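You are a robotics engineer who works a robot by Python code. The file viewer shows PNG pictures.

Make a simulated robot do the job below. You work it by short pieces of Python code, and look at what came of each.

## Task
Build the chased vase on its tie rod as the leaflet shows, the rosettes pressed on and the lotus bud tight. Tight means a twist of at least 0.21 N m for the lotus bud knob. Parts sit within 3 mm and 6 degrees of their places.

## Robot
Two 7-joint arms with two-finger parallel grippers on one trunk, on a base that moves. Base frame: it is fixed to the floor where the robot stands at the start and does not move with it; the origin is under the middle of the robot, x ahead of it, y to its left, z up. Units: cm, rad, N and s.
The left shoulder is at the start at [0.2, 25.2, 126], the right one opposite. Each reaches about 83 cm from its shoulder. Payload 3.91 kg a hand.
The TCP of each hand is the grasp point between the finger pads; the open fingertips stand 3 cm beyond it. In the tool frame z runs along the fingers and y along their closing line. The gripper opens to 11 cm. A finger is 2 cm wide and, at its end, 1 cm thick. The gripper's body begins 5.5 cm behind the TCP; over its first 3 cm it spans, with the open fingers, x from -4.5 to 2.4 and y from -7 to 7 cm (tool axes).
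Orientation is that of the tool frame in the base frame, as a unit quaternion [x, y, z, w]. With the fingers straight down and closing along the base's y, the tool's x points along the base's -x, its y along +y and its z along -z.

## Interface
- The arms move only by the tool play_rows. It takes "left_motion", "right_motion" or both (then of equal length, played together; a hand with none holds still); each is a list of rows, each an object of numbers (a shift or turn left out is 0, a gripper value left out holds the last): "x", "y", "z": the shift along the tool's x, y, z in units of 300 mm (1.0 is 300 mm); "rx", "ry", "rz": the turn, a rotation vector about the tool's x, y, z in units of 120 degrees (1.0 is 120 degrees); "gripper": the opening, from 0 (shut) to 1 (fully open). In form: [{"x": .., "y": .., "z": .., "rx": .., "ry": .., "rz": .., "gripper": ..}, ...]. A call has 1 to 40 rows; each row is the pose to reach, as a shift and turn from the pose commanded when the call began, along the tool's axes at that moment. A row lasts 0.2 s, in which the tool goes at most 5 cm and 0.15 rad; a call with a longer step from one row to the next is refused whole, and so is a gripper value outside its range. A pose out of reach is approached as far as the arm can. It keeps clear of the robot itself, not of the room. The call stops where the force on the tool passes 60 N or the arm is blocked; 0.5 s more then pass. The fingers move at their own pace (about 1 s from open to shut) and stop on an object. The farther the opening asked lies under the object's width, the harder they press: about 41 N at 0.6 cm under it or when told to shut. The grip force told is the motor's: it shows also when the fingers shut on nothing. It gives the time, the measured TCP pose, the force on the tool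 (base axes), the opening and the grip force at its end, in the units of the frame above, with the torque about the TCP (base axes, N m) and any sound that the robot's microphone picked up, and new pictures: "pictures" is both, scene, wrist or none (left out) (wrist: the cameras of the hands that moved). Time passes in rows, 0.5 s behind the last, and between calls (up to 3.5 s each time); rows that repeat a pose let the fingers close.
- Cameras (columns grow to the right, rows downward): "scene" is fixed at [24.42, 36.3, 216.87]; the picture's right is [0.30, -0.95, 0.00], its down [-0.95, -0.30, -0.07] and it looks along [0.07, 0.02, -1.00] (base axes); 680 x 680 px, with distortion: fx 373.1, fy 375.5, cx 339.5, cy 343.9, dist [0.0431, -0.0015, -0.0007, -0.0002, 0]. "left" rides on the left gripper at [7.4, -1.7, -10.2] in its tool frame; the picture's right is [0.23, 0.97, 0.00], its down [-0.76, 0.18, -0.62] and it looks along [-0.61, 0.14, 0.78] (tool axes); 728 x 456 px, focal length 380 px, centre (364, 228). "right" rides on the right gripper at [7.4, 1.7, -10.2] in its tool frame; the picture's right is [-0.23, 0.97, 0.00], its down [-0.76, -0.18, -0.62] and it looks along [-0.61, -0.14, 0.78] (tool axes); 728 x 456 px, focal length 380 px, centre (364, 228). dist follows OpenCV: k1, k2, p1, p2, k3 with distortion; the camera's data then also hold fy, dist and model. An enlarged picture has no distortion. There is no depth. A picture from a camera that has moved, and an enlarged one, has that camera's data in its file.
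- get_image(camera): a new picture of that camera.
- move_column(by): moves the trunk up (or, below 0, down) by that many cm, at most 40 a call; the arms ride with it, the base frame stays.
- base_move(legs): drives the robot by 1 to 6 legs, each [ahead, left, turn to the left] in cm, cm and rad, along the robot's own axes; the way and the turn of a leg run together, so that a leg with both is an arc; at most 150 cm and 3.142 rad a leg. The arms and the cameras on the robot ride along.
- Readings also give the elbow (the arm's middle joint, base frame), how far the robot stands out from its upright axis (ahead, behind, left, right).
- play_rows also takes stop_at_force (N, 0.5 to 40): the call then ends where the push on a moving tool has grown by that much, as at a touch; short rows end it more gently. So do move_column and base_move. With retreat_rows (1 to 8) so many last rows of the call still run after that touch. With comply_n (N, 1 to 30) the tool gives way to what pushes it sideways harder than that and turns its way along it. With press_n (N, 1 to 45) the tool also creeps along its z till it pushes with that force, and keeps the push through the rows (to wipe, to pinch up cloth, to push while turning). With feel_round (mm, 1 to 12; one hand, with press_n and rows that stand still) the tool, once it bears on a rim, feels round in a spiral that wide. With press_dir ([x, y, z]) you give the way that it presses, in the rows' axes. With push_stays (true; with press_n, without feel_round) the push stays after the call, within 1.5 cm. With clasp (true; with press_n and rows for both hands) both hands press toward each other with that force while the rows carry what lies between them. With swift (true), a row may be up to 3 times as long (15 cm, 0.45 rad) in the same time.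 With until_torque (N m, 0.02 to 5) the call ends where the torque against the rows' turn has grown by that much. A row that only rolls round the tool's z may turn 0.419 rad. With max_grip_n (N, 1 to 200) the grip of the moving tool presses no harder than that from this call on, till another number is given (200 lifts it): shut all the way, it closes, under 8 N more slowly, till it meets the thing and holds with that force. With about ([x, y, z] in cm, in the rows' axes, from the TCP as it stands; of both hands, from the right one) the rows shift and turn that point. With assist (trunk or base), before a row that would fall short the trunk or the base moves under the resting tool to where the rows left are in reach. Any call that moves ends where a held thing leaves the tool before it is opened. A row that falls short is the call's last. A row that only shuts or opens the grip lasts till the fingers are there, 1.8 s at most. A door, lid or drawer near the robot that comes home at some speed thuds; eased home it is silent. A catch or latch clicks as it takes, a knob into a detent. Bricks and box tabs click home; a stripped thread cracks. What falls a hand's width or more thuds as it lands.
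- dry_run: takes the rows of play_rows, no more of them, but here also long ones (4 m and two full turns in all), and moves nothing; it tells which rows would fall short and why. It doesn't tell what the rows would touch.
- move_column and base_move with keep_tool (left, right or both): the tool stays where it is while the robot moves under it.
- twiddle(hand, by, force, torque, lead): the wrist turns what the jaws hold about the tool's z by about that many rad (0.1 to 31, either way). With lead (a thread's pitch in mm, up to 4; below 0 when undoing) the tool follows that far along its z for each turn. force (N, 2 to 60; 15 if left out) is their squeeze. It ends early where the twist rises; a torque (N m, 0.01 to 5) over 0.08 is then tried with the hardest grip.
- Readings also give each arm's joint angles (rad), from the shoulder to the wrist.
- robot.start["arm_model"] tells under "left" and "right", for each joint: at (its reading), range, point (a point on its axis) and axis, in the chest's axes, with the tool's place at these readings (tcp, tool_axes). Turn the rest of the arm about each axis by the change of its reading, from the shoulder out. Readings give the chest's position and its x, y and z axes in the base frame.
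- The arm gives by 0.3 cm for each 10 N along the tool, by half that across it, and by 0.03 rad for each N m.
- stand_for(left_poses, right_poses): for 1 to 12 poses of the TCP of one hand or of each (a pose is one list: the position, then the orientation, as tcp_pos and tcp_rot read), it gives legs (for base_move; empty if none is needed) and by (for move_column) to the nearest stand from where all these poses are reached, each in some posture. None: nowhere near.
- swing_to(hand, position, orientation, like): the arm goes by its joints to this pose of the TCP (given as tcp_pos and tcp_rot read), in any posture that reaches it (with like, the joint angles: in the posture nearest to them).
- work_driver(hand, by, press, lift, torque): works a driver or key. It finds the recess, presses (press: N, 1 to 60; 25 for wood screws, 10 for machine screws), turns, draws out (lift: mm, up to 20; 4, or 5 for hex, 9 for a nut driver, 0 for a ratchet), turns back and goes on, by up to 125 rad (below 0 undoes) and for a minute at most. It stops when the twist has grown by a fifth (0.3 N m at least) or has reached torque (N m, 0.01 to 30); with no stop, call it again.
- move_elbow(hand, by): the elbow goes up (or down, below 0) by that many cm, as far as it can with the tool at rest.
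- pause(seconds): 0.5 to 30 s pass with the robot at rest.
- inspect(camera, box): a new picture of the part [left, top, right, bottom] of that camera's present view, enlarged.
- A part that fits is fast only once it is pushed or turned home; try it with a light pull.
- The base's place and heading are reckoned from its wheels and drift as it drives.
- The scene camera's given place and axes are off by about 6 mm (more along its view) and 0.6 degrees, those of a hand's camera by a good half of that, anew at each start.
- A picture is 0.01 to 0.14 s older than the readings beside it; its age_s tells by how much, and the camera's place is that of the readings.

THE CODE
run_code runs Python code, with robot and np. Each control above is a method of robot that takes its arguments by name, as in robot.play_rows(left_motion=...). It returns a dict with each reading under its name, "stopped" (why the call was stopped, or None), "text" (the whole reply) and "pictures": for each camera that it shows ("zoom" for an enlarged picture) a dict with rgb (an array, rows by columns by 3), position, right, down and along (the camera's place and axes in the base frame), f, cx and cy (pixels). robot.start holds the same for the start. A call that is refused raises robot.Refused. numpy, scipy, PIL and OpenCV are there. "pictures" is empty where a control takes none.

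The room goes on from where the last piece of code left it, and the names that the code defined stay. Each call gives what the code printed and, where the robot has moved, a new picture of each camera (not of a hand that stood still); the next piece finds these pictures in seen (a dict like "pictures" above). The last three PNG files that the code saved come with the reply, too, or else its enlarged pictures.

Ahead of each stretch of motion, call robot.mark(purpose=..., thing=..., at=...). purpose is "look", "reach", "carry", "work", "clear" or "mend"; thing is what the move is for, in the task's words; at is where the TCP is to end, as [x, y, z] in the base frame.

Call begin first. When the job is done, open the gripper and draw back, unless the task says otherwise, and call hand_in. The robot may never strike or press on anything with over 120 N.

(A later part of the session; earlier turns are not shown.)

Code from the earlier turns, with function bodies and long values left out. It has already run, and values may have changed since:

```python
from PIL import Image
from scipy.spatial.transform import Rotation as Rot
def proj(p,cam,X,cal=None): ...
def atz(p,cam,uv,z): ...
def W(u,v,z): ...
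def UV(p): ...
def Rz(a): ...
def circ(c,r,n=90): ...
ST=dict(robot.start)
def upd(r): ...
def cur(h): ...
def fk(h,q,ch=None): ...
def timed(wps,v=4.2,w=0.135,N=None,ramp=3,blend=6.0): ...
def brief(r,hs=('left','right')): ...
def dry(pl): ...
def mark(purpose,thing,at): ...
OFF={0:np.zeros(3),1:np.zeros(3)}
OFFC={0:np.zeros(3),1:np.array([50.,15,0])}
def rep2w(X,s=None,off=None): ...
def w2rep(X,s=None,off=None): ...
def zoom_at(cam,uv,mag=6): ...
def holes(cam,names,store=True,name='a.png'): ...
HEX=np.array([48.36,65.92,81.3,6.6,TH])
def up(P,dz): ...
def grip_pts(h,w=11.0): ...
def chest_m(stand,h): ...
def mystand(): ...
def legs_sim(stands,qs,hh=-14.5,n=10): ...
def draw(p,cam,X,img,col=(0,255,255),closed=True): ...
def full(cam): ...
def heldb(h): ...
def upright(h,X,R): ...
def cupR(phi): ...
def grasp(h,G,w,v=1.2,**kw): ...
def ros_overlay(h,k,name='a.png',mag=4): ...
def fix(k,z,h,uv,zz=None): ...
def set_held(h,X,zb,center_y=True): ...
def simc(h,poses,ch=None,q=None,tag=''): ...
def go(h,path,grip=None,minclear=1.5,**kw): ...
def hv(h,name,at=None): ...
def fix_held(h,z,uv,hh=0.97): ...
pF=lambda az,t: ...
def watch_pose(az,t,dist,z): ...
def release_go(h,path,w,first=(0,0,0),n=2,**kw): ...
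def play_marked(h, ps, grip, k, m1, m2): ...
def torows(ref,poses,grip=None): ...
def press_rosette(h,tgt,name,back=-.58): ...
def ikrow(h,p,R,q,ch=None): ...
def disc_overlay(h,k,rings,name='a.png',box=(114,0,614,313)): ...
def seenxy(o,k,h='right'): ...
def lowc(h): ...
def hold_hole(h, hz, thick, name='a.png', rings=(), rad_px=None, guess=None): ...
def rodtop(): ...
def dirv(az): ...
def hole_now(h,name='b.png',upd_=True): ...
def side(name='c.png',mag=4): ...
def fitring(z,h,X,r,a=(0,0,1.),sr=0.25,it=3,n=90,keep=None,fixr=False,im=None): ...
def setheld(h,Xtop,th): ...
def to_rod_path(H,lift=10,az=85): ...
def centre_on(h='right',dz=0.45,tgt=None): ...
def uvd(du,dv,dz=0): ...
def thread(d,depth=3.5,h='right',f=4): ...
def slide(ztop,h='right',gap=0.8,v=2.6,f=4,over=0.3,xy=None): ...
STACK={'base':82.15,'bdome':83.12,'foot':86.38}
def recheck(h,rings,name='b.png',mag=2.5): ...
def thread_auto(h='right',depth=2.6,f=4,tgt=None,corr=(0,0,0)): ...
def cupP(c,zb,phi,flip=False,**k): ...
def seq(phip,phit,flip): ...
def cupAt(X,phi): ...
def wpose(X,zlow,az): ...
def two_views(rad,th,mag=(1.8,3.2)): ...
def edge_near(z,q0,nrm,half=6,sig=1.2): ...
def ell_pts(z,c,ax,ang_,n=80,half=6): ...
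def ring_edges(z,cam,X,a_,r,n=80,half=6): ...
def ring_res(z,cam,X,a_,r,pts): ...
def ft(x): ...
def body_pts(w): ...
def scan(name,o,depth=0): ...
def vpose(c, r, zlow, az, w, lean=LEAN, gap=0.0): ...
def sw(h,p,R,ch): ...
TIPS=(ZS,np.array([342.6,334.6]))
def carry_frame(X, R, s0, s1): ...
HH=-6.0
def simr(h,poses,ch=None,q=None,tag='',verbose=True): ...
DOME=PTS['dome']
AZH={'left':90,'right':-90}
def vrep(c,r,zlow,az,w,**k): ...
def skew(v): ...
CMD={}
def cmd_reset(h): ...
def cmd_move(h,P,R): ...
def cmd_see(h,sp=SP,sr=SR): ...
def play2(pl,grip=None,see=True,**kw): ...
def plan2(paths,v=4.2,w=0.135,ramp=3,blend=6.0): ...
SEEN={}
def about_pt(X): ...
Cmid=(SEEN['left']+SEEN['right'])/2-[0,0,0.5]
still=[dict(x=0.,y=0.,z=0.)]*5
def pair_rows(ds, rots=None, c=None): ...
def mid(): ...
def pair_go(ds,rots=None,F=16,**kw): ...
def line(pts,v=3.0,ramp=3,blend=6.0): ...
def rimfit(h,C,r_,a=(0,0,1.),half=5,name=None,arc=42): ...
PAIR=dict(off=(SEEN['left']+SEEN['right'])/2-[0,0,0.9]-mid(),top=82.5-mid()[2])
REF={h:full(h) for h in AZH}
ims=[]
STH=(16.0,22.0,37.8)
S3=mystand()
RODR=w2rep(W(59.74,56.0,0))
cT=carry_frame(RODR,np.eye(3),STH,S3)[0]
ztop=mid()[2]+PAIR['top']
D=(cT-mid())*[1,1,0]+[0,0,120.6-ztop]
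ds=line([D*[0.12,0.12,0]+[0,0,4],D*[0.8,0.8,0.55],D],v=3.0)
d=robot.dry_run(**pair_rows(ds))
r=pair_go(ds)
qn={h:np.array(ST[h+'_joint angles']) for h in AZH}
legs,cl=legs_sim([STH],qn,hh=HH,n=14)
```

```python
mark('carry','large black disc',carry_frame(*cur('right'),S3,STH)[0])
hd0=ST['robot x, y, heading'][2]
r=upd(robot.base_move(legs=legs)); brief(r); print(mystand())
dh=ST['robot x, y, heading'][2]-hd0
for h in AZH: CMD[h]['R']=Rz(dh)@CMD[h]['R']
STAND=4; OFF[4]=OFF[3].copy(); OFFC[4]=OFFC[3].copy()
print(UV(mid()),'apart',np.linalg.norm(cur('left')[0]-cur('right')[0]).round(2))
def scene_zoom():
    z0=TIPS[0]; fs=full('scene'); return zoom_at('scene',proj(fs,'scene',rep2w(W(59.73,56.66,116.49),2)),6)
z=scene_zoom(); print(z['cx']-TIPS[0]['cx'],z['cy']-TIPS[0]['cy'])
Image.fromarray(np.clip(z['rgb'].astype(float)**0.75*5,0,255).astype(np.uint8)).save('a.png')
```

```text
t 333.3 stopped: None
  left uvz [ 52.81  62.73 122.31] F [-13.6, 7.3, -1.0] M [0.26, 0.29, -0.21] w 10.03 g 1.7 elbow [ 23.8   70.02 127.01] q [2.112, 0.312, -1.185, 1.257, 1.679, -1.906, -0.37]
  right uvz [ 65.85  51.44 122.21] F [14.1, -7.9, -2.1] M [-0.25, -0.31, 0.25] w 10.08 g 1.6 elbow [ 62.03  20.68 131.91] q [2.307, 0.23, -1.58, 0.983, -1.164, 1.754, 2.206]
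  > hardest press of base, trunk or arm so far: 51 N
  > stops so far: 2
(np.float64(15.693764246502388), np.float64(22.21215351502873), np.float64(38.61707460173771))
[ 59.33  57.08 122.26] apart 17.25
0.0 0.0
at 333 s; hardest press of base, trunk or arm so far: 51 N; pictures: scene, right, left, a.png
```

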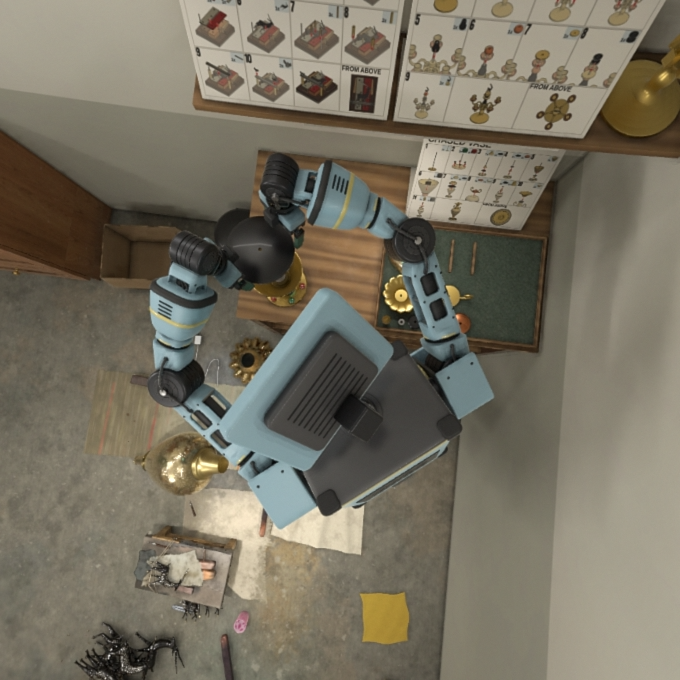

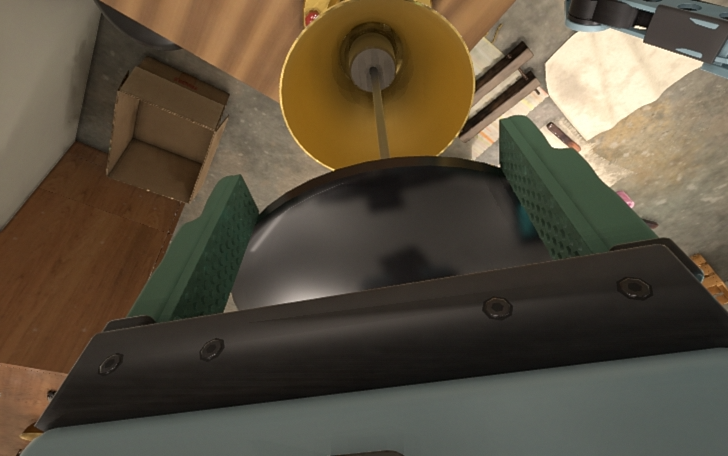

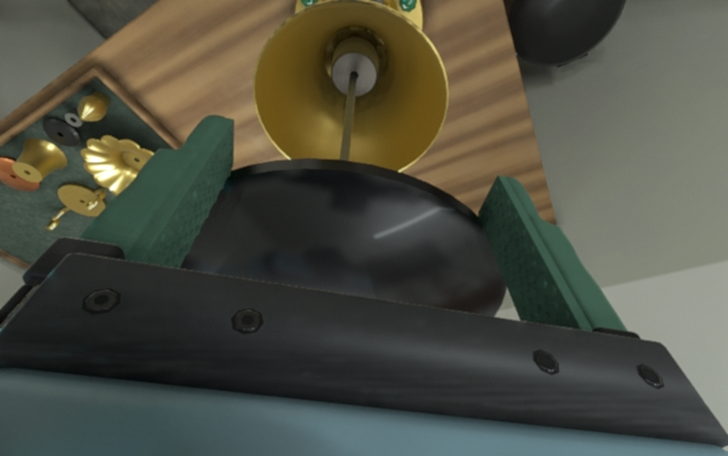

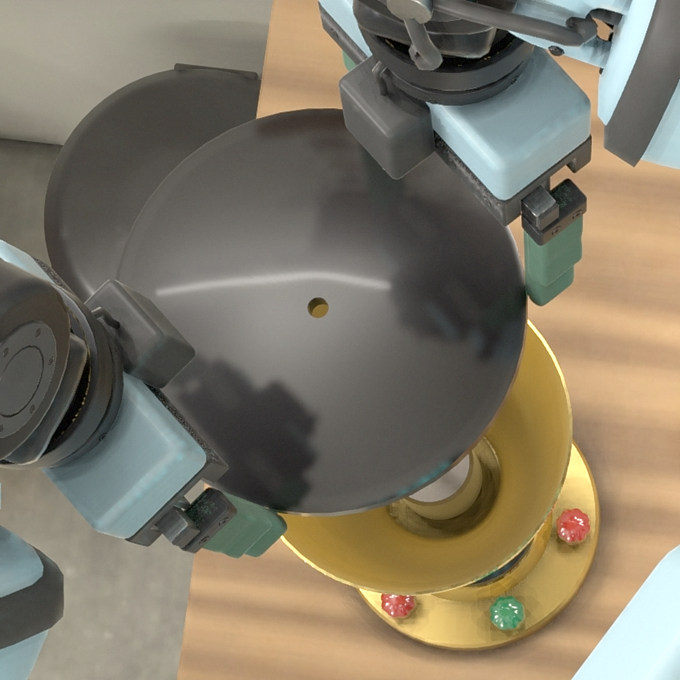

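```python
TIPW=atz(TIPS[0],'scene',TIPS[1],116.49); print('tip (scene)',UV(TIPW))
def scene_hole(ztop,guess=None,name='a.png'):
    z=scene_zoom(); g=(TIPW*[1,1,0]+[0,0,ztop]) if guess is None else atz(z,'scene',guess,ztop)
    im=np.clip(z['rgb'].astype(float)**0.75*5,0,255).astype(np.uint8)
    X,r_,q=fitring(z,'scene',g,0.445,sr=0.15,im=im,n=60); draw(z,'scene',circ(TIPW,0.3),im,(255,0,0))
    c=proj(z,'scene',X).astype(int); Image.fromarray(im[c[1]-60:c[1]+60,c[0]-60:c[0]+60]).resize((600,600),Image.BICUBIC).save(name)
    print('scene: hole-tip',UV(X-TIPW),'r',round(r_,3),q); return X,z
def rod_from(h,zw=93.6,rw=2.2,name=None):
    f=full(h); g=w2rep(W(59.74,56.0,zw)); z=zoom_at(h,proj(f,h,g),4); im=np.clip(z['rgb']*1.5,0,255).astype(np.uint8)
    X,r_,q=fitring(z,h,g,rw,sr=0.45,it=4,im=im)
    if name: Image.fromarray(im).save(name)
    return X,r_,q
ztop=mid()[2]+PAIR['top']; print('ztop',ztop)
Xh,z=scene_hole(ztop,(317.5,307.5))
Xd,rd,q=fitring(z,'scene',Xh,8.92,sr=0.2,n=120); print('rim',UV(Xd-TIPW),rd,q)
for h,nm in(('left','b.png'),('right','c.png')):
    X,r_,q=rod_from(h,name=nm); print(h,'rod',UV(X),round(r_,2),q,'mid-rod',UV(mid()-X)[:2])
    f=full(h); im=f['rgb'].copy(); Xc,rc,q=fitring(f,h,X*[1,1,0]+[0,0,100.3],8.52,sr=0.3,n=180,keep=lambda d:True); print('  cup rim',UV(Xc),round(rc,2),q)
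```

```text
tip (scene) [ 59.74  55.97 116.49]
ztop 120.565
scene: hole-tip [-0.12  0.2   4.08] r 0.434 0.7833333333333333
rim [-0.17  0.15  4.08] 8.890474757837648 0.375
left rod [59.85 56.06 93.6 ] 2.11 0.36666666666666664 mid-rod [-0.52  1.02]
  cup rim [ 59.81  56.38 100.3 ] 8.67 0.35
right rod [59.57 56.82 93.6 ] 2.26 0.4222222222222222 mid-rod [-0.25  0.26]
  cup rim [ 59.54  56.81 100.3 ] 8.43 0.3395061728395062
at 333 s; hardest press of base, trunk or arm so far: 51 N; pictures: a.png, b.png, c.png
```

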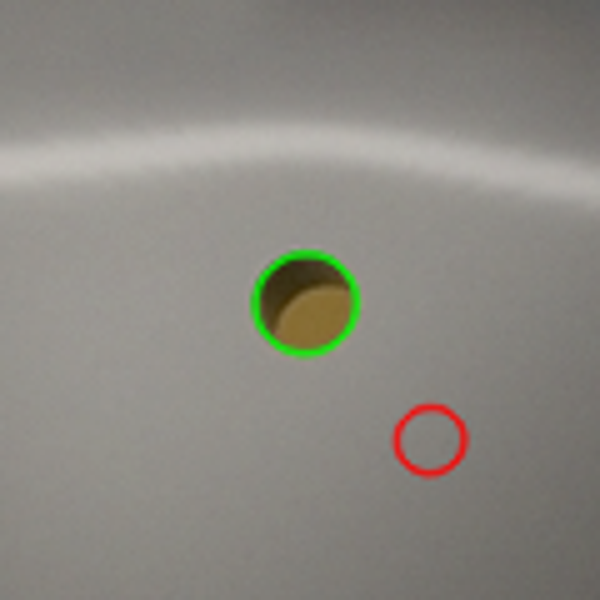

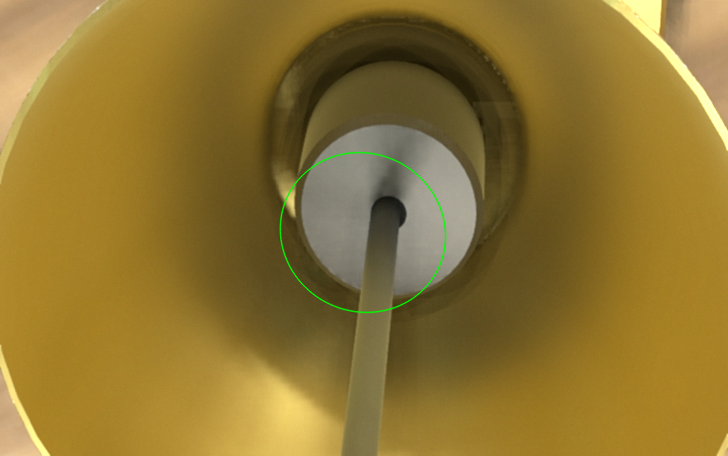

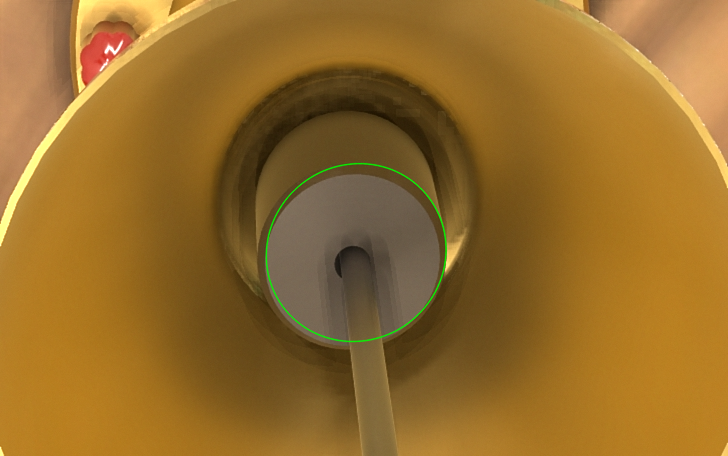

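```python
RODS=[]
for h,px in(('left',(388,209)),('right',(353,262))):
    f=full(h); g=w2rep(W(59.74,56.0,93.6)); z=zoom_at(h,proj(f,h,g),4); X,r_,q=fitring(z,h,atz(z,h,px,93.6),2.2,sr=0.1); RODS.append(X); print(h,UV(X),r_,q,'mid-rod',UV(mid()-X)[:2])
RT4=(RODS[0]+RODS[1])/2*[1,1,0]+[0,0,116.49]; print(UV(RT4))
OFF[4][:2]+=(TIPW-rep2w(RT4))[:2]; print(OFF[4])
TH_=0.68
d=-(Xh-TIPW); d[2]=(116.49+0.6+TH_)-ztop
r=pair_go(line([d],v=1.2,ramp=2))
ztop=mid()[2]+PAIR['top']; print('ztop',ztop)
Xh,z=scene_hole(ztop)
```

```text
left [59.64 56.92 93.6 ] 2.212698940767808 0.9555555555555556 mid-rod [-0.32  0.16]
right [59.53 57.02 93.6 ] 2.2066571359399774 0.8444444444444444 mid-rod [-0.2   0.06]
[ 59.59  56.97 116.49]
[ 0.23 -0.99 -0.  ]
t 334.8 stopped: None
  left uvz [ 52.74  62.61 119.61] F [-13.8, 7.8, -1.7] M [0.24, 0.35, -0.15] w 10.03 g 1.7 elbow [ 23.46  70.96 125.31] q [2.059, 0.332, -1.194, 1.316, 1.655, -1.869, -0.349]
  right uvz [ 65.76  51.16 119.44] F [13.4, -8.0, -2.1] M [-0.23, -0.35, 0.2] w 10.09 g 2.0 elbow [ 62.83  19.86 130.87] q [2.269, 0.269, -1.592, 1.065, -1.182, 1.702, 2.232]
  > left joints allow a turn about the tool's z of: [2.618, -3.316]
  > right joints allow a turn about the tool's z of: [1.047, -5.236]
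  > hardest press of base, trunk or arm so far: 51 N
  > stops so far: 2
  moved [[-0.07, -0.12, -2.7], [-0.08, -0.28, -2.77]] apart 17.34 sumF [-0.4 -0.2 -3.8]
ztop 117.83000000000001
scene: hole-tip [-0.07  0.02  1.34] r 0.436 0.7333333333333333
at 335 s; hardest press of base, trunk or arm so far: 51 N; pictures: scene, right, left, a.png
```

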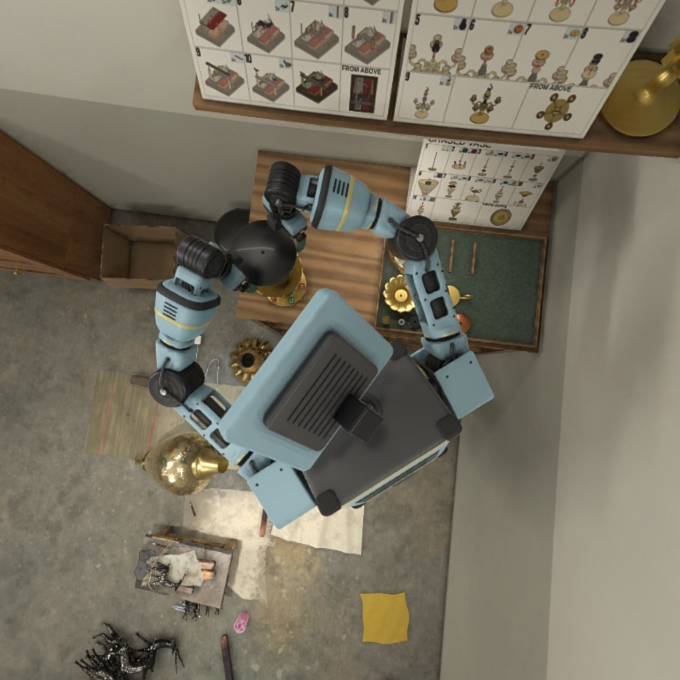

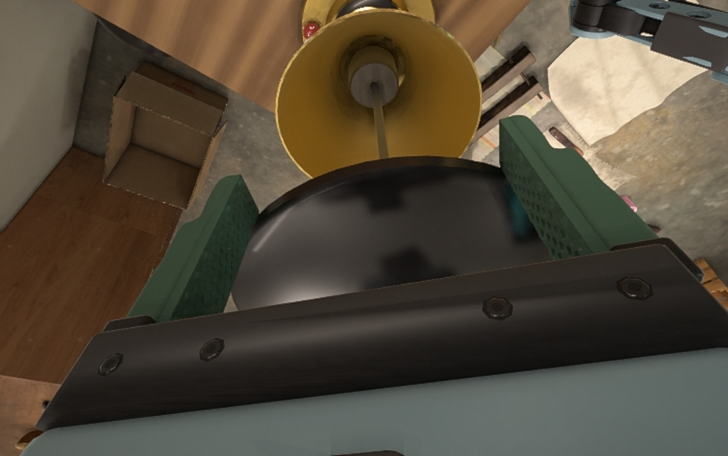

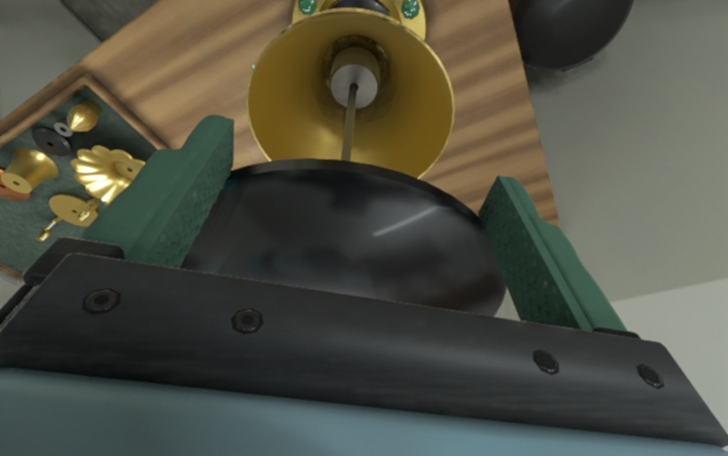

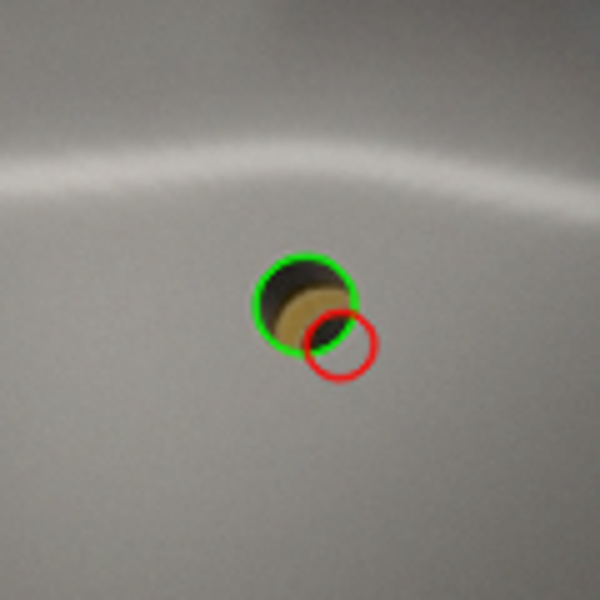

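```python
d=-(Xh-TIPW); d[2]=0
r=pair_go([d+[0,0,-0.2],d+[0,0,-0.45],d+[0,0,-0.7],d+[0,0,-1.0]])
ztop=mid()[2]+PAIR['top']; print('ztop',ztop)
Xh,z=scene_hole(ztop)
```

```text
t 336.0 stopped: None
  left uvz [ 52.9   62.64 118.44] F [-12.8, 7.6, -1.3] M [0.21, 0.33, -0.14] w 10.07 g 2.2 elbow [ 23.14  70.86 124.34] q [2.04, 0.337, -1.197, 1.332, 1.644, -1.855, -0.347]
  right uvz [ 65.94  51.29 118.35] F [13.0, -8.0, -1.3] M [-0.19, -0.33, 0.2] w 10.09 g 1.8 elbow [ 63.36  19.61 130.33] q [2.253, 0.276, -1.597, 1.082, -1.19, 1.684, 2.236]
  > left joints allow a turn about the tool's z of: [2.618, -3.316]
  > right joints allow a turn about the tool's z of: [1.047, -5.236]
  > hardest press of base, trunk or arm so far: 51 N
  > stops so far: 2
  moved [[0.17, 0.03, -1.17], [0.18, 0.13, -1.09]] apart 17.28 sumF [ 0.2 -0.4 -2.6]
ztop 116.7
scene: hole-tip [0.07 0.09 0.21] r 0.417 0.5666666666666667
at 336 s; hardest press of base, trunk or arm so far: 51 N; pictures: scene, right, left, a.png
```

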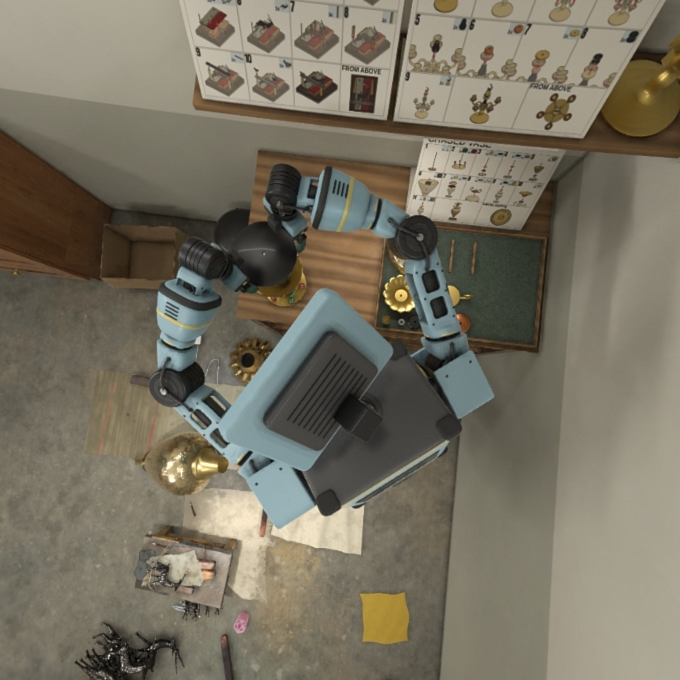

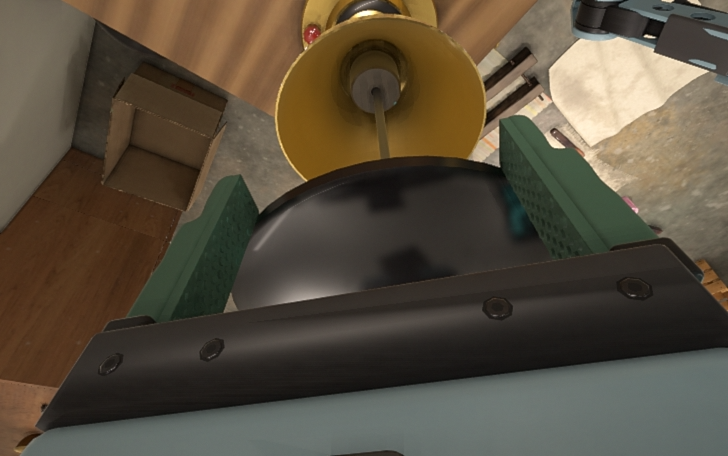

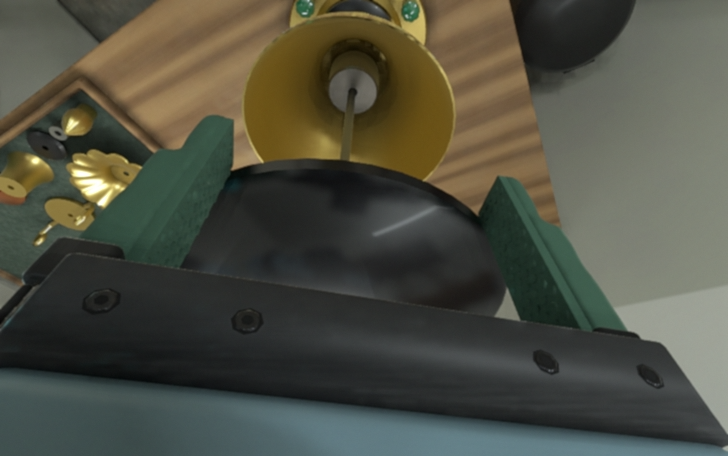

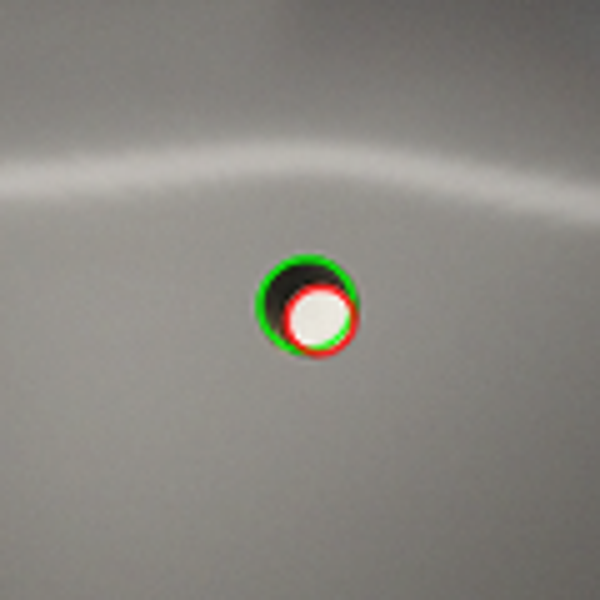

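```python
D=uvd(-0.05,-0.06,(100.98+0.4)-ztop)
ds=line([D],v=2.0)
for h in AZH:
    P,R=cur(h); simc(h,[(P+d_,R) for d_ in ds])
d=robot.dry_run(**pair_rows(ds)); print(d['text'],len(ds)); assert 'every row' in d['text']
r=pair_go(ds); ztop=mid()[2]+PAIR['top']; print('ztop',ztop,UV(mid()))
```

```text
left err 0.01 clear 4.1 end 4.1 margin 0.16 q [ 1.79  0.41 -1.31  1.49  1.48 -1.63 -0.33] elbow [ 21.51  72.63 116.26] min v 71.1 min z 1000000000.0
 right err 0.01 clear 3.9 end 3.9 margin 0.33 q [ 2.04  0.35 -1.7   1.27 -1.33  1.42  2.29] elbow [ 65.59  18.62 122.95] min v 18.6 min z 122.9
every row is in reach 11
t 338.7 stopped: None
  left uvz [ 52.74  62.43 103.09] F [-13.6, 8.2, -1.2] M [0.23, 0.34, -0.16] w 10.07 g 2.7 elbow [ 21.34  72.27 115.95] q [1.77, 0.41, -1.278, 1.494, 1.461, -1.649, -0.332]
  right uvz [ 65.89  51.24 103.02] F [13.4, -7.9, -2.0] M [-0.23, -0.36, 0.17] w 10.08 g 2.6 elbow [ 65.8   18.67 122.88] q [2.032, 0.347, -1.686, 1.267, -1.332, 1.429, 2.288]
  > left joints allow a turn about the tool's z of: [2.618, -3.316]
  > right joints allow a turn about the tool's z of: [0.698, -5.236]
  > hardest press of base, trunk or arm so far: 51 N
  > stops so far: 2
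  moved [[-0.16, -0.2, -15.35], [-0.05, -0.04, -15.33]] apart 17.26 sumF [-0.2  0.3 -3.2]
ztop 101.36000000000001 [ 59.32  56.84 103.06]
at 339 s; hardest press of base, trunk or arm so far: 51 N; pictures: scene, right, left
```

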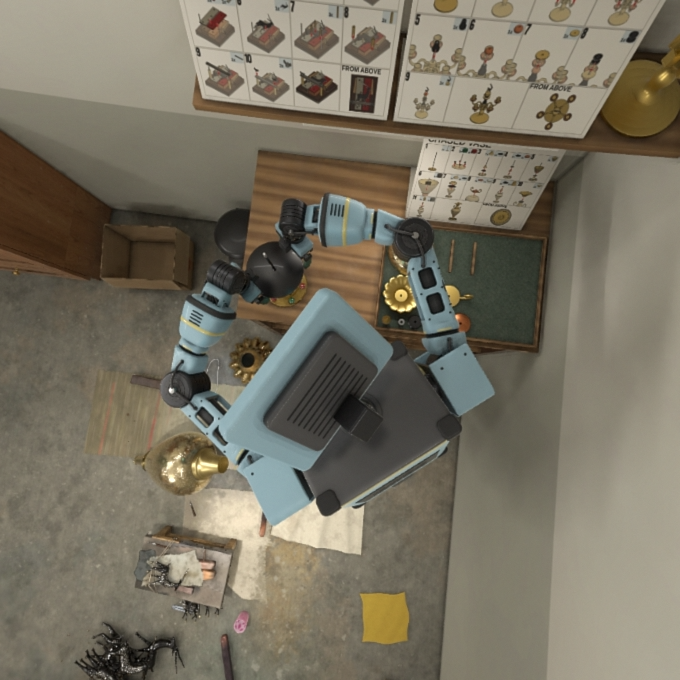

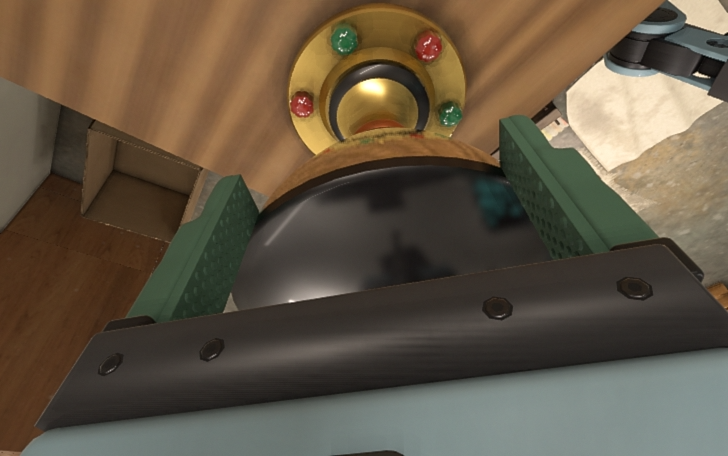

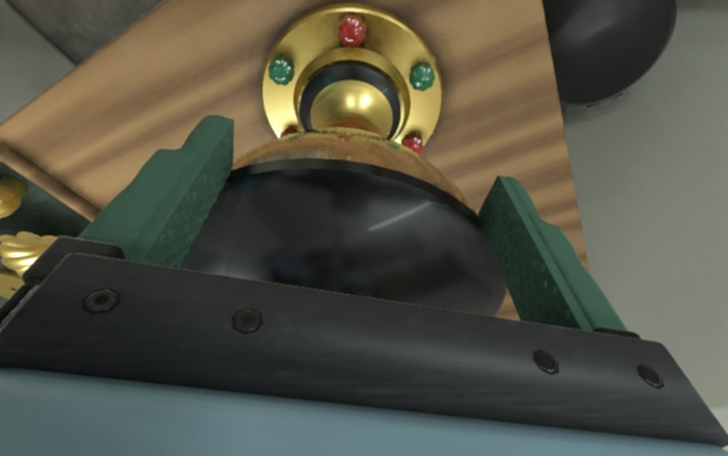

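```python
r=pair_go([[0,0,-0.2],[0,0,-0.4],[0,0,-0.52]]); ztop=mid()[2]+PAIR['top']; print('ztop',ztop,UV(mid()))
```

```text
t 339.6 stopped: None
  left uvz [ 52.78  62.56 102.95] F [-13.4, 8.6, 3.7] M [0.2, 0.27, -0.21] w 10.09 g 3.0 elbow [ 21.58  72.56 115.66] q [1.765, 0.412, -1.279, 1.496, 1.456, -1.644, -0.332]
  right uvz [ 65.72  51.14 102.92] F [13.7, -6.8, 3.8] M [-0.15, -0.26, 0.14] w 10.1 g 3.0 elbow [ 65.61  18.3  122.81] q [2.028, 0.351, -1.686, 1.271, -1.335, 1.421, 2.288]
  > left joints allow a turn about the tool's z of: [2.618, -3.316]
  > right joints allow a turn about the tool's z of: [0.698, -5.236]
  > hardest press of base, trunk or arm so far: 51 N
  > stops so far: 2
  moved [[0.03, 0.13, -0.14], [-0.17, -0.1, -0.1]] apart 17.26 sumF [0.3 1.8 7.5]
ztop 101.24000000000001 [ 59.25  56.85 102.94]
at 340 s; hardest press of base, trunk or arm so far: 51 N; pictures: scene
```

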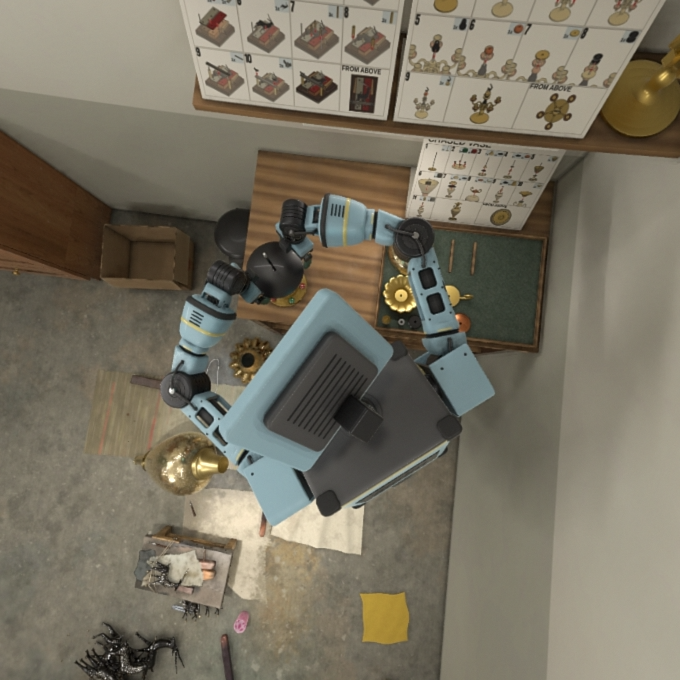

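```python
STACK['big']=101.15
PROFILE=[(80,7.9),(81.8,7.9),(82.4,7.2),(82.5,4.5),(89.7,3.6),(95,6.8),(100.3,8.55),(100.4,8.92),(101.2,8.92),(101.25,0.4),(117,0.4)]
def vasedist(X):
    rod=w2rep([HEX[0],HEX[1],0]); X=np.atleast_2d(X); rr=np.linalg.norm(X[:,:2]-rod[:2],axis=1)
    pr=np.array(PROFILE,float); pr=np.vstack([pr,[pr[-1,0],0]]); t=np.linspace(0,1,12)[:,None,None]; pp=(pr[:-1]*(1-t)+pr[1:]*t).reshape(-1,2)
    d=np.sqrt((rr[:,None]-pp[:,1])**2+(X[:,2:3]-pp[:,0])**2).min(1); ins=rr<np.interp(X[:,2],pr[:-1,0],pr[:-1,1],right=0)
    return np.where(ins,-d,d).min()
def armclear(h,q,ch=None,hand=True):
    P,R,pts,_=fk(h,q,ch); t=np.linspace(0,1,10)[:,None]
    return min(vasedist(P+grip_pts(h,GW[h])@R.T) if hand else 99,vasedist(pts[3]+t*(pts[5]-pts[3]))-8,vasedist(pts[1]+t*(pts[3]-pts[1]))-8,vasedist(pts[5]+t*(P-R[:,2]*9-pts[5]))-6)
GW={'left':10.,'right':10.}
ax_=(cur('left')[0]-cur('right')[0])*[1,1,0]; ax_/=np.linalg.norm(ax_); OUT={'left':ax_,'right':-ax_}
for h in AZH: CMD[h]['P']=cur(h)[0]-OUT[h]*0.28-[0,0,0.25]; CMD[h]['C'][:3,:3]=np.eye(3)*0.15**2; CMD[h]['C'][:3,3:]=0; CMD[h]['C'][3:,:3]=0
paths={h:[(cur(h)[0]+OUT[h]*1.3+[0,0,0.1],CMD[h]['R']),(cur(h)[0]+OUT[h]*1.5+[0,0,20.0],CMD[h]['R'])] for h in AZH}
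pl=plan2(paths,v=3.6,blend=1.0,ramp=3); d=dry(pl)
qn={h:simr(h,pl[h]) for h in AZH}
for SD in((17,21,-5.),(17.3,17,-3.),(17.3,14,-1.)):
    legs,cl=legs_sim([SD],qn,hh=HH,n=14); print(SD,np.round(legs,2).tolist(),cl.min(1)); chD=chest_m(SD,HH)
    for h in AZH:
        P0=fk(h,qn[h],chD)[:2]; G=vrep(DOME,8.55,81.0,AZH[h],10.9,gap=0.5)
        ps=timed([P0,up(G,14),up(G,3.5)]); print(UV(P0[0]),round(sw(h,*G,chD)[0],1),end=' '); simc(h,ps+[G],ch=chD,q=qn[h])
```

```text
every row is in reach
 left R err 0.01 clear 0.4 margin 0.19 q [ 2.2   0.38 -1.33  1.28  1.81 -1.81 -0.39] elbow [ 21.44  71.12 129.26] min v 71.1
 right R err 0.01 clear 0.3 margin 0.27 q [ 2.33  0.27 -1.62  1.   -1.12  1.74  2.18] elbow [ 62.46  19.3  132.67] min v 17.5
(17, 21, -5.0) [[0.93, -1.59, -0.76]] [ 5.1 12.4]
[ 72.26  26.14 122.58] 58.8  left err 0.01 clear -1.0 end 0.8 margin 0.21 q [ 1.63  0.2  -1.58  1.02  1.47 -1.22 -0.67] elbow [ 56.33  46.59 109.81] min v 46.6 min z 109.8
[ 73.98   5.96 122.53] 59.4  right err 0.01 clear 41.9 end 41.9 margin 0.28 q [ 1.75  0.28 -1.82  0.97 -1.39  1.13  2.13] elbow [ 51.43 -13.79 113.06] min v -16.5 min z 113.1
(17.3, 17, -3.0) [[-0.06, -5.59, -0.73]] [ 4.8 12.5]
[ 72.34  24.07 122.58] 58.1  left err 0.01 clear 0.4 end 1.0 margin 0.21 q [ 1.63  0.26 -1.57  1.07  1.47 -1.23 -0.71] elbow [ 55.52  45.84 109.77] min v 45.8 min z 109.8
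[ 74.77   3.96 122.53] 58.7  right err 0.01 clear 41.9 end 41.9 margin 0.28 q [ 1.76  0.27 -1.84  1.03 -1.4   1.11  2.23] elbow [ 53.06 -16.2  113.27] min v -19.0 min z 113.3
(17.3, 14, -1.0) [[-1.15, -8.47, -0.69]] [ 4.5 12.5]
[ 72.06  22.99 122.58] 58.1  left err 0.01 clear 1.6 end 1.6 margin 0.21 q [ 1.62  0.27 -1.57  1.07  1.47 -1.24 -0.77] elbow [ 54.4   44.67 109.76] min v 44.7 min z 109.8
[ 75.19   2.97 122.53] 58.4  right err 0.01 clear 41.9 end 41.9 margin 0.28 q [ 1.76  0.26 -1.85  1.05 -1.41  1.1   2.3 ] elbow [ 54.27 -17.7  113.4 ] min v -20.5 min z 113.4
at 340 s; hardest press of base, trunk or arm so far: 51 N; pictures: scene
```

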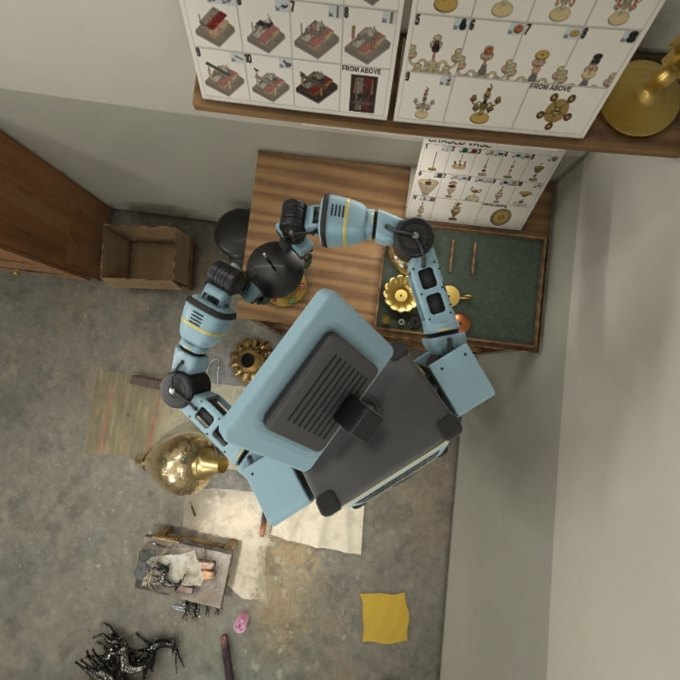

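```python
for SD in((16.5,10,3.),(16,8,3.),(16,8,5.),(16,6,6.),(15.5,10,2.),(15.5,7,3.)):
    legs,cl=legs_sim([SD],qn,hh=HH,n=14); print(SD,np.round(legs,2).tolist(),cl.min(1)); chD=chest_m(SD,HH)
    for h in AZH:
        P0=fk(h,qn[h],chD)[:2]; G=vrep(DOME,8.55,81.0,AZH[h],10.9,gap=0.5)
        ps=timed([P0,up(G,14),up(G,3.5)]); print('  ',UV(P0[0]),round(sw(h,*G,chD)[0],1),'el',UV(fk(h,qn[h],chD)[2][3])[1].round(0),end=' '); simc(h,ps+[G],ch=chD,q=qn[h])
```

```text
(16.5, 10, 3.0) [[-3.64, -11.91, -0.62]] [ 4.1 12.4]
   [ 70.5   22.78 122.58] 59.7 el 47.0  left err 0.01 clear 4.1 end 4.1 margin 0.21 q [ 1.63  0.22 -1.55  0.94  1.5  -1.25 -0.91] elbow [ 51.79  41.34 109.8 ] min v 41.3 min z 109.8
   [ 75.02   3.04 122.53] 58.4 el -19.0  right err 0.01 clear 41.9 end 41.9 margin 0.28 q [ 1.77  0.27 -1.85  1.05 -1.42  1.08  2.37] elbow [ 55.59 -19.15 113.51] min v -22.0 min z 113.5
(16, 8, 3.0) [[-4.84, -13.63, -0.62]] [ 3.8 12.5]
   [ 70.    20.78 122.58] 59.9 el 45.0  left err 0.01 clear 5.0 end 5.0 margin 0.21 q [ 1.62  0.25 -1.54  0.93  1.51 -1.26 -0.95] elbow [ 51.11  40.27 109.83] min v 40.3 min z 109.8
   [ 74.52   1.04 122.53] 59.4 el -21.0  right err 0.01 clear 41.9 end 41.9 margin 0.28 q [ 1.76  0.2  -1.85  0.97 -1.4   1.09  2.36] elbow [ 55.25 -18.94 113.22] min v -22.8 min z 113.2
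(16, 8, 5.0) [[-5.06, -13.52, -0.59]] [ 3.8 12.3]
   [ 69.52  22.66 122.58] 60.7 el 46.0  left err 0.01 clear 5.9 end 5.9 margin 0.21 q [ 1.63  0.18 -1.54  0.85  1.51 -1.26 -1.  ] elbow [ 50.46  39.18 109.85] min v 39.2 min z 109.9
   [ 74.72   3.08 122.53] 58.5 el -20.0  right err 0.01 clear 41.9 end 41.9 margin 0.28 q [ 1.77  0.26 -1.86  1.04 -1.41  1.08  2.4 ] elbow [ 56.1  -19.68 113.51] min v -22.6 min z 113.5
(16, 6, 6.0) [[-5.95, -15.34, -0.57]] [ 3.6 12.4]
   [ 69.26  21.59 122.58] 60.9 el 44.0  left err 0.01 clear 6.8 end 6.8 margin 0.21 q [ 1.63  0.18 -1.54  0.84  1.52 -1.27 -1.04] elbow [ 49.86  38.05 109.87] min v 38.0 min z 109.9
   [ 74.8    2.11 122.53] 58.7 el -21.0  right err 0.01 clear 41.9 end 41.9 margin 0.28 q [ 1.77  0.24 -1.86  1.03 -1.41  1.08  2.43] elbow [ 56.62 -20.2  113.48] min v -23.4 min z 113.5
(15.5, 10, 2.0) [[-4.49, -11.6, -0.64]] [ 3.9 12.4]
   [ 69.72  21.84 122.58] 60.3 el 46.0  left err 0.01 clear 4.7 end 4.7 margin 0.21 q [ 1.63  0.22 -1.55  0.9   1.51 -1.25 -0.94] elbow [ 51.35  40.66 109.85] min v 40.7 min z 109.8
   [ 73.89   2.02 122.53] 59.7 el -20.0  right err 0.01 clear 41.9 end 41.9 margin 0.28 q [ 1.75  0.21 -1.84  0.95 -1.39  1.11  2.31] elbow [ 54.24 -17.84 113.09] min v -21.6 min z 113.1
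(15.5, 7, 3.0) [[-5.67, -14.4, -0.62]] [ 3.6 12.5]
   [ 69.5   19.78 122.58] 60.2 el 44.0  left err 0.01 clear 5.7 end 5.7 margin 0.21 q [ 1.63  0.25 -1.54  0.9   1.51 -1.26 -0.99] elbow [ 50.59  39.39 109.86] min v 39.4 min z 109.9
   [ 74.02   0.04 122.53] 60.1 el -22.0  right err 0.01 clear 41.9 end 41.9 margin 0.28 q [ 1.75  0.16 -1.84  0.91 -1.39  1.1   2.34] elbow [ 54.77 -18.52 112.98] min v -23.3 min z 113.0
at 340 s; hardest press of base, trunk or arm so far: 51 N; pictures: none, as the robot has not moved
```

```python
mark('clear','large black disc',pl['right'][-1][0])
N=len(pl['left']); g=[None]*4+[10.9]*(N-4)
r=play2(pl,{'left':g,'right':g}); GW={'left':10.9,'right':10.9}
qn={h:np.array(ST[h+'_joint angles']) for h in AZH}
SD=(16.0,8.0,4.0); legs,cl=legs_sim([SD],qn,hh=HH,n=14); print(legs,cl)
for h,nm in(('left','b.png'),('right','c.png')):
    f=full(h); g_=RT4*[1,1,0]+[0,0,101.15]; z=zoom_at(h,proj(f,h,g_),1.6); im=np.clip(z['rgb'].astype(float)**0.75*5,0,255).astype(np.uint8)
    draw(z,h,circ(g_,8.92),im); draw(z,h,circ(g_,0.445),im); Image.fromarray(im).save(nm)
z=scene_zoom(); im=z['rgb'].copy(); draw(z,'scene',circ(TIPW,0.3),im,(255,0,0)); Image.fromarray(im[240:440,240:440]).resize((600,600),Image.BICUBIC).save('a.png')
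```

```text
t 341.8 stopped: None
  left uvz [ 51.74  63.23 122.91] F [0.5, 0.9, 0.7] M [-0.03, 0.0, 0.0] w 10.92 g 0.0 elbow [ 21.62  70.91 129.21] q [2.187, 0.368, -1.319, 1.288, 1.799, -1.813, -0.38]
  right uvz [ 66.51  50.38 122.78] F [-0.7, 0.0, -0.3] M [0.01, -0.01, 0.04] w 10.91 g 0.0 elbow [ 62.67  19.73 132.08] q [2.293, 0.265, -1.557, 0.997, -1.169, 1.761, 2.194]
  > left joints allow a turn about the tool's z of: [2.618, -3.491]
  > right joints allow a turn about the tool's z of: [0.873, -5.236]
  > hardest press of base, trunk or arm so far: 51 N
  > stops so far: 2
  miss left [ 0.09 -0.32 -0.04] [-0.05  0.09  0.2 ]
  miss right [-0.33  0.23 -0.14] [ 0.13 -0.01  0.07]
[[-4.9456456050721895, -13.562481798282422, -0.6041819292088279]] [[ 7.1  4.7  3.7  4.3  6.8  9.8 12.  11.6 11.3 10.9 10.7 10.5 10.6 11.2]
 [12.  14.8 17.9 21.1 23.9 26.3 28.8 31.6 34.4 37.4 40.4 43.4 46.5 49.5]]
at 342 s; hardest press of base, trunk or arm so far: 51 N; pictures: scene, right, left, b.png, c.png, a.png
```

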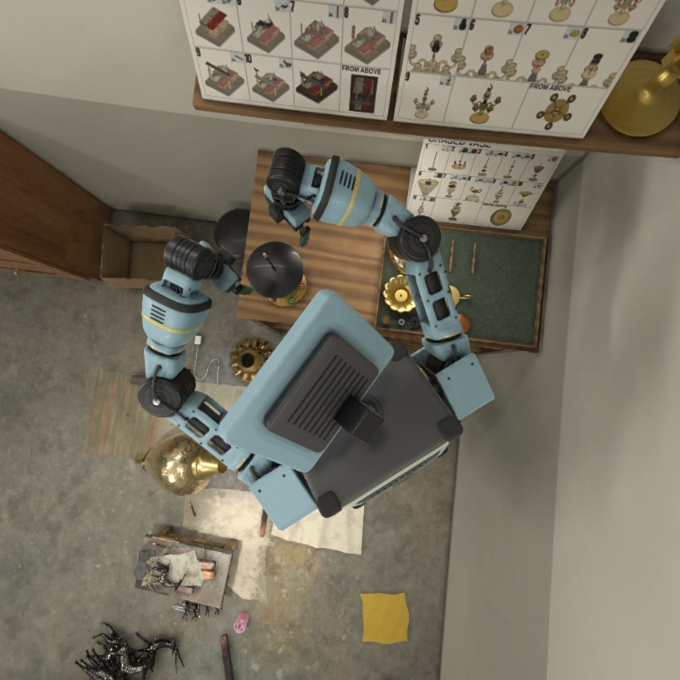

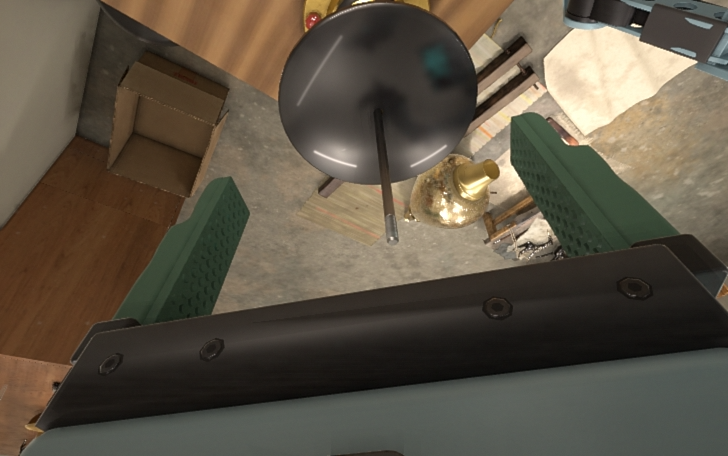

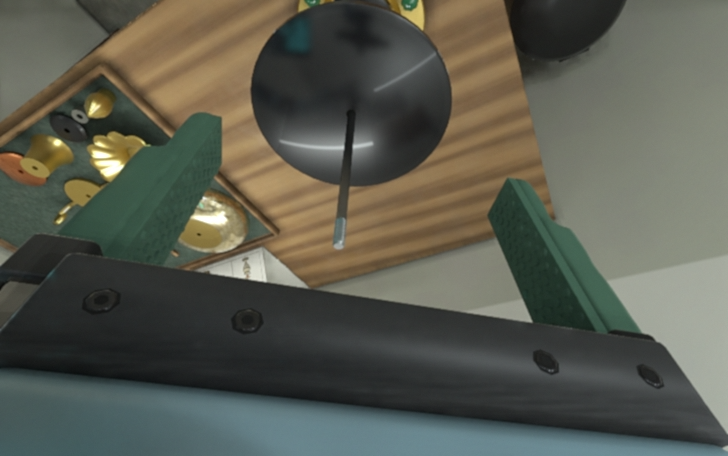

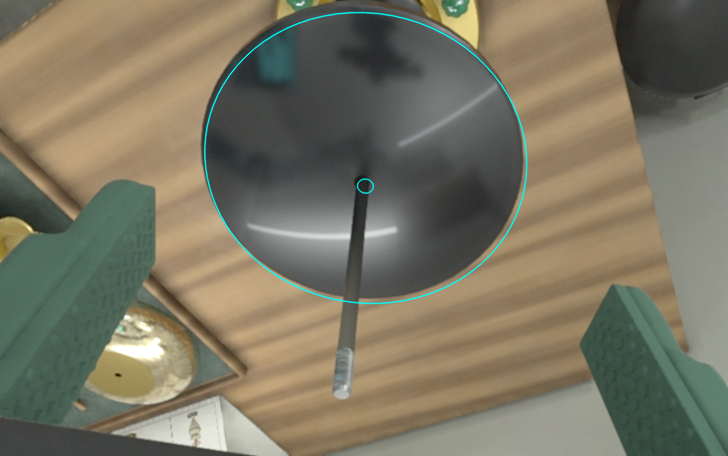

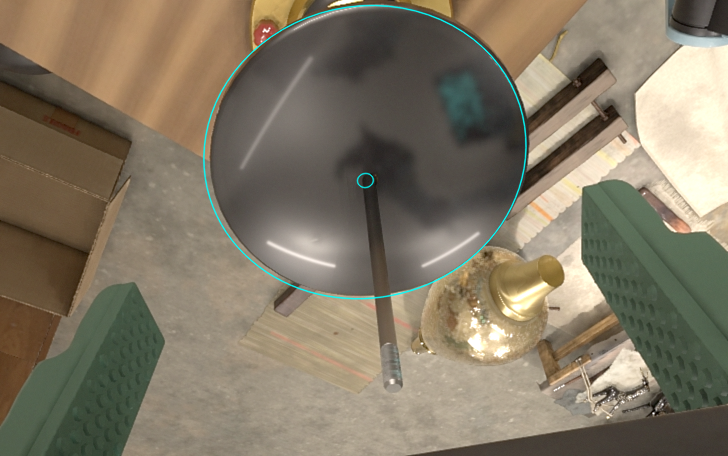

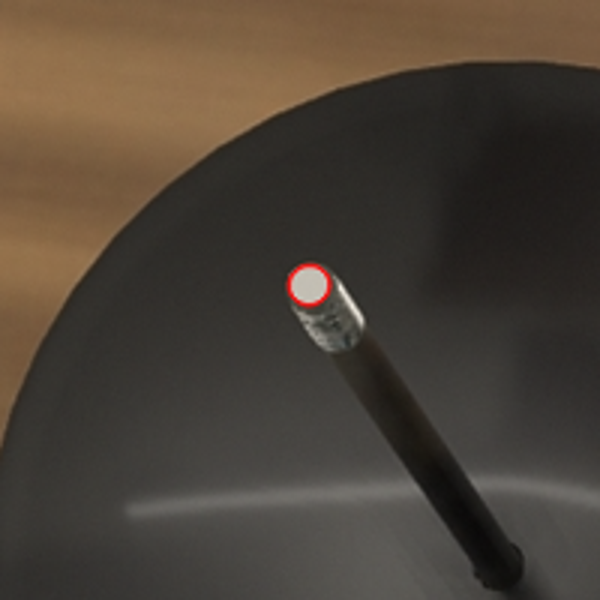

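```python
S4=mystand()
def drive(legs,newstand):
    global STAND
    x0=np.array(ST['robot x, y, heading']); r=upd(robot.base_move(legs=legs)); brief(r); print(mystand()); x1=np.array(ST['robot x, y, heading']); M=Rz(x1[2]-x0[2])
    for h in AZH:
        if h in CMD:
            c=CMD[h]; c['P']=np.r_[x1[:2],0]+M@(c['P']-np.r_[x0[:2],0]); c['R']=M@c['R']; F=np.kron(np.eye(2),M); c['C']=F@c['C']@F.T+np.diag([0.05**2]*3+[1e-7,1e-7,0.001**2])
            if r['stopped']: cmd_reset(h)
    OFF[newstand]=OFF[STAND].copy(); OFFC[newstand]=OFFC[STAND].copy(); STAND=newstand; return r
mark('reach','brass dome',carry_frame(*cur('right'),S4,SD)[0])
r=drive(legs,5)
OFF[4]=OFF[4]
oL=holes('left',['dome','lip','neck','copper','handles','small','spacer'],store=False,name='a.png')
oR=holes('right',['dome','lip','neck','copper','handles','small','spacer'],store=False,name='b.png')
```

```text
t 344.2 stopped: None
  left uvz [ 69.04  21.27 122.87] F [-0.4, 0.1, 0.3] M [0.02, 0.01, -0.01] w 10.92 g 0.1 elbow [ 48.68  44.52 129.22] q [2.187, 0.368, -1.318, 1.288, 1.798, -1.813, -0.38]
  right uvz [ 74.05   2.74 122.84] F [0.2, -0.3, 0.1] M [-0.02, 0.01, 0.03] w 10.91 g 0.1 elbow [ 53.22 -20.4  132.15] q [2.295, 0.267, -1.557, 0.998, -1.169, 1.761, 2.194]
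  > hardest press of base, trunk or arm so far: 51 N
  > stops so far: 2
(np.float64(16.395986707941887), np.float64(7.644384859031692), np.float64(4.125015334862157))
lip out
small out
spacer out
neck out
copper out
handles out
small out
at 344 s; hardest press of base, trunk or arm so far: 51 N; pictures: scene, right, left, a.png, b.png
```

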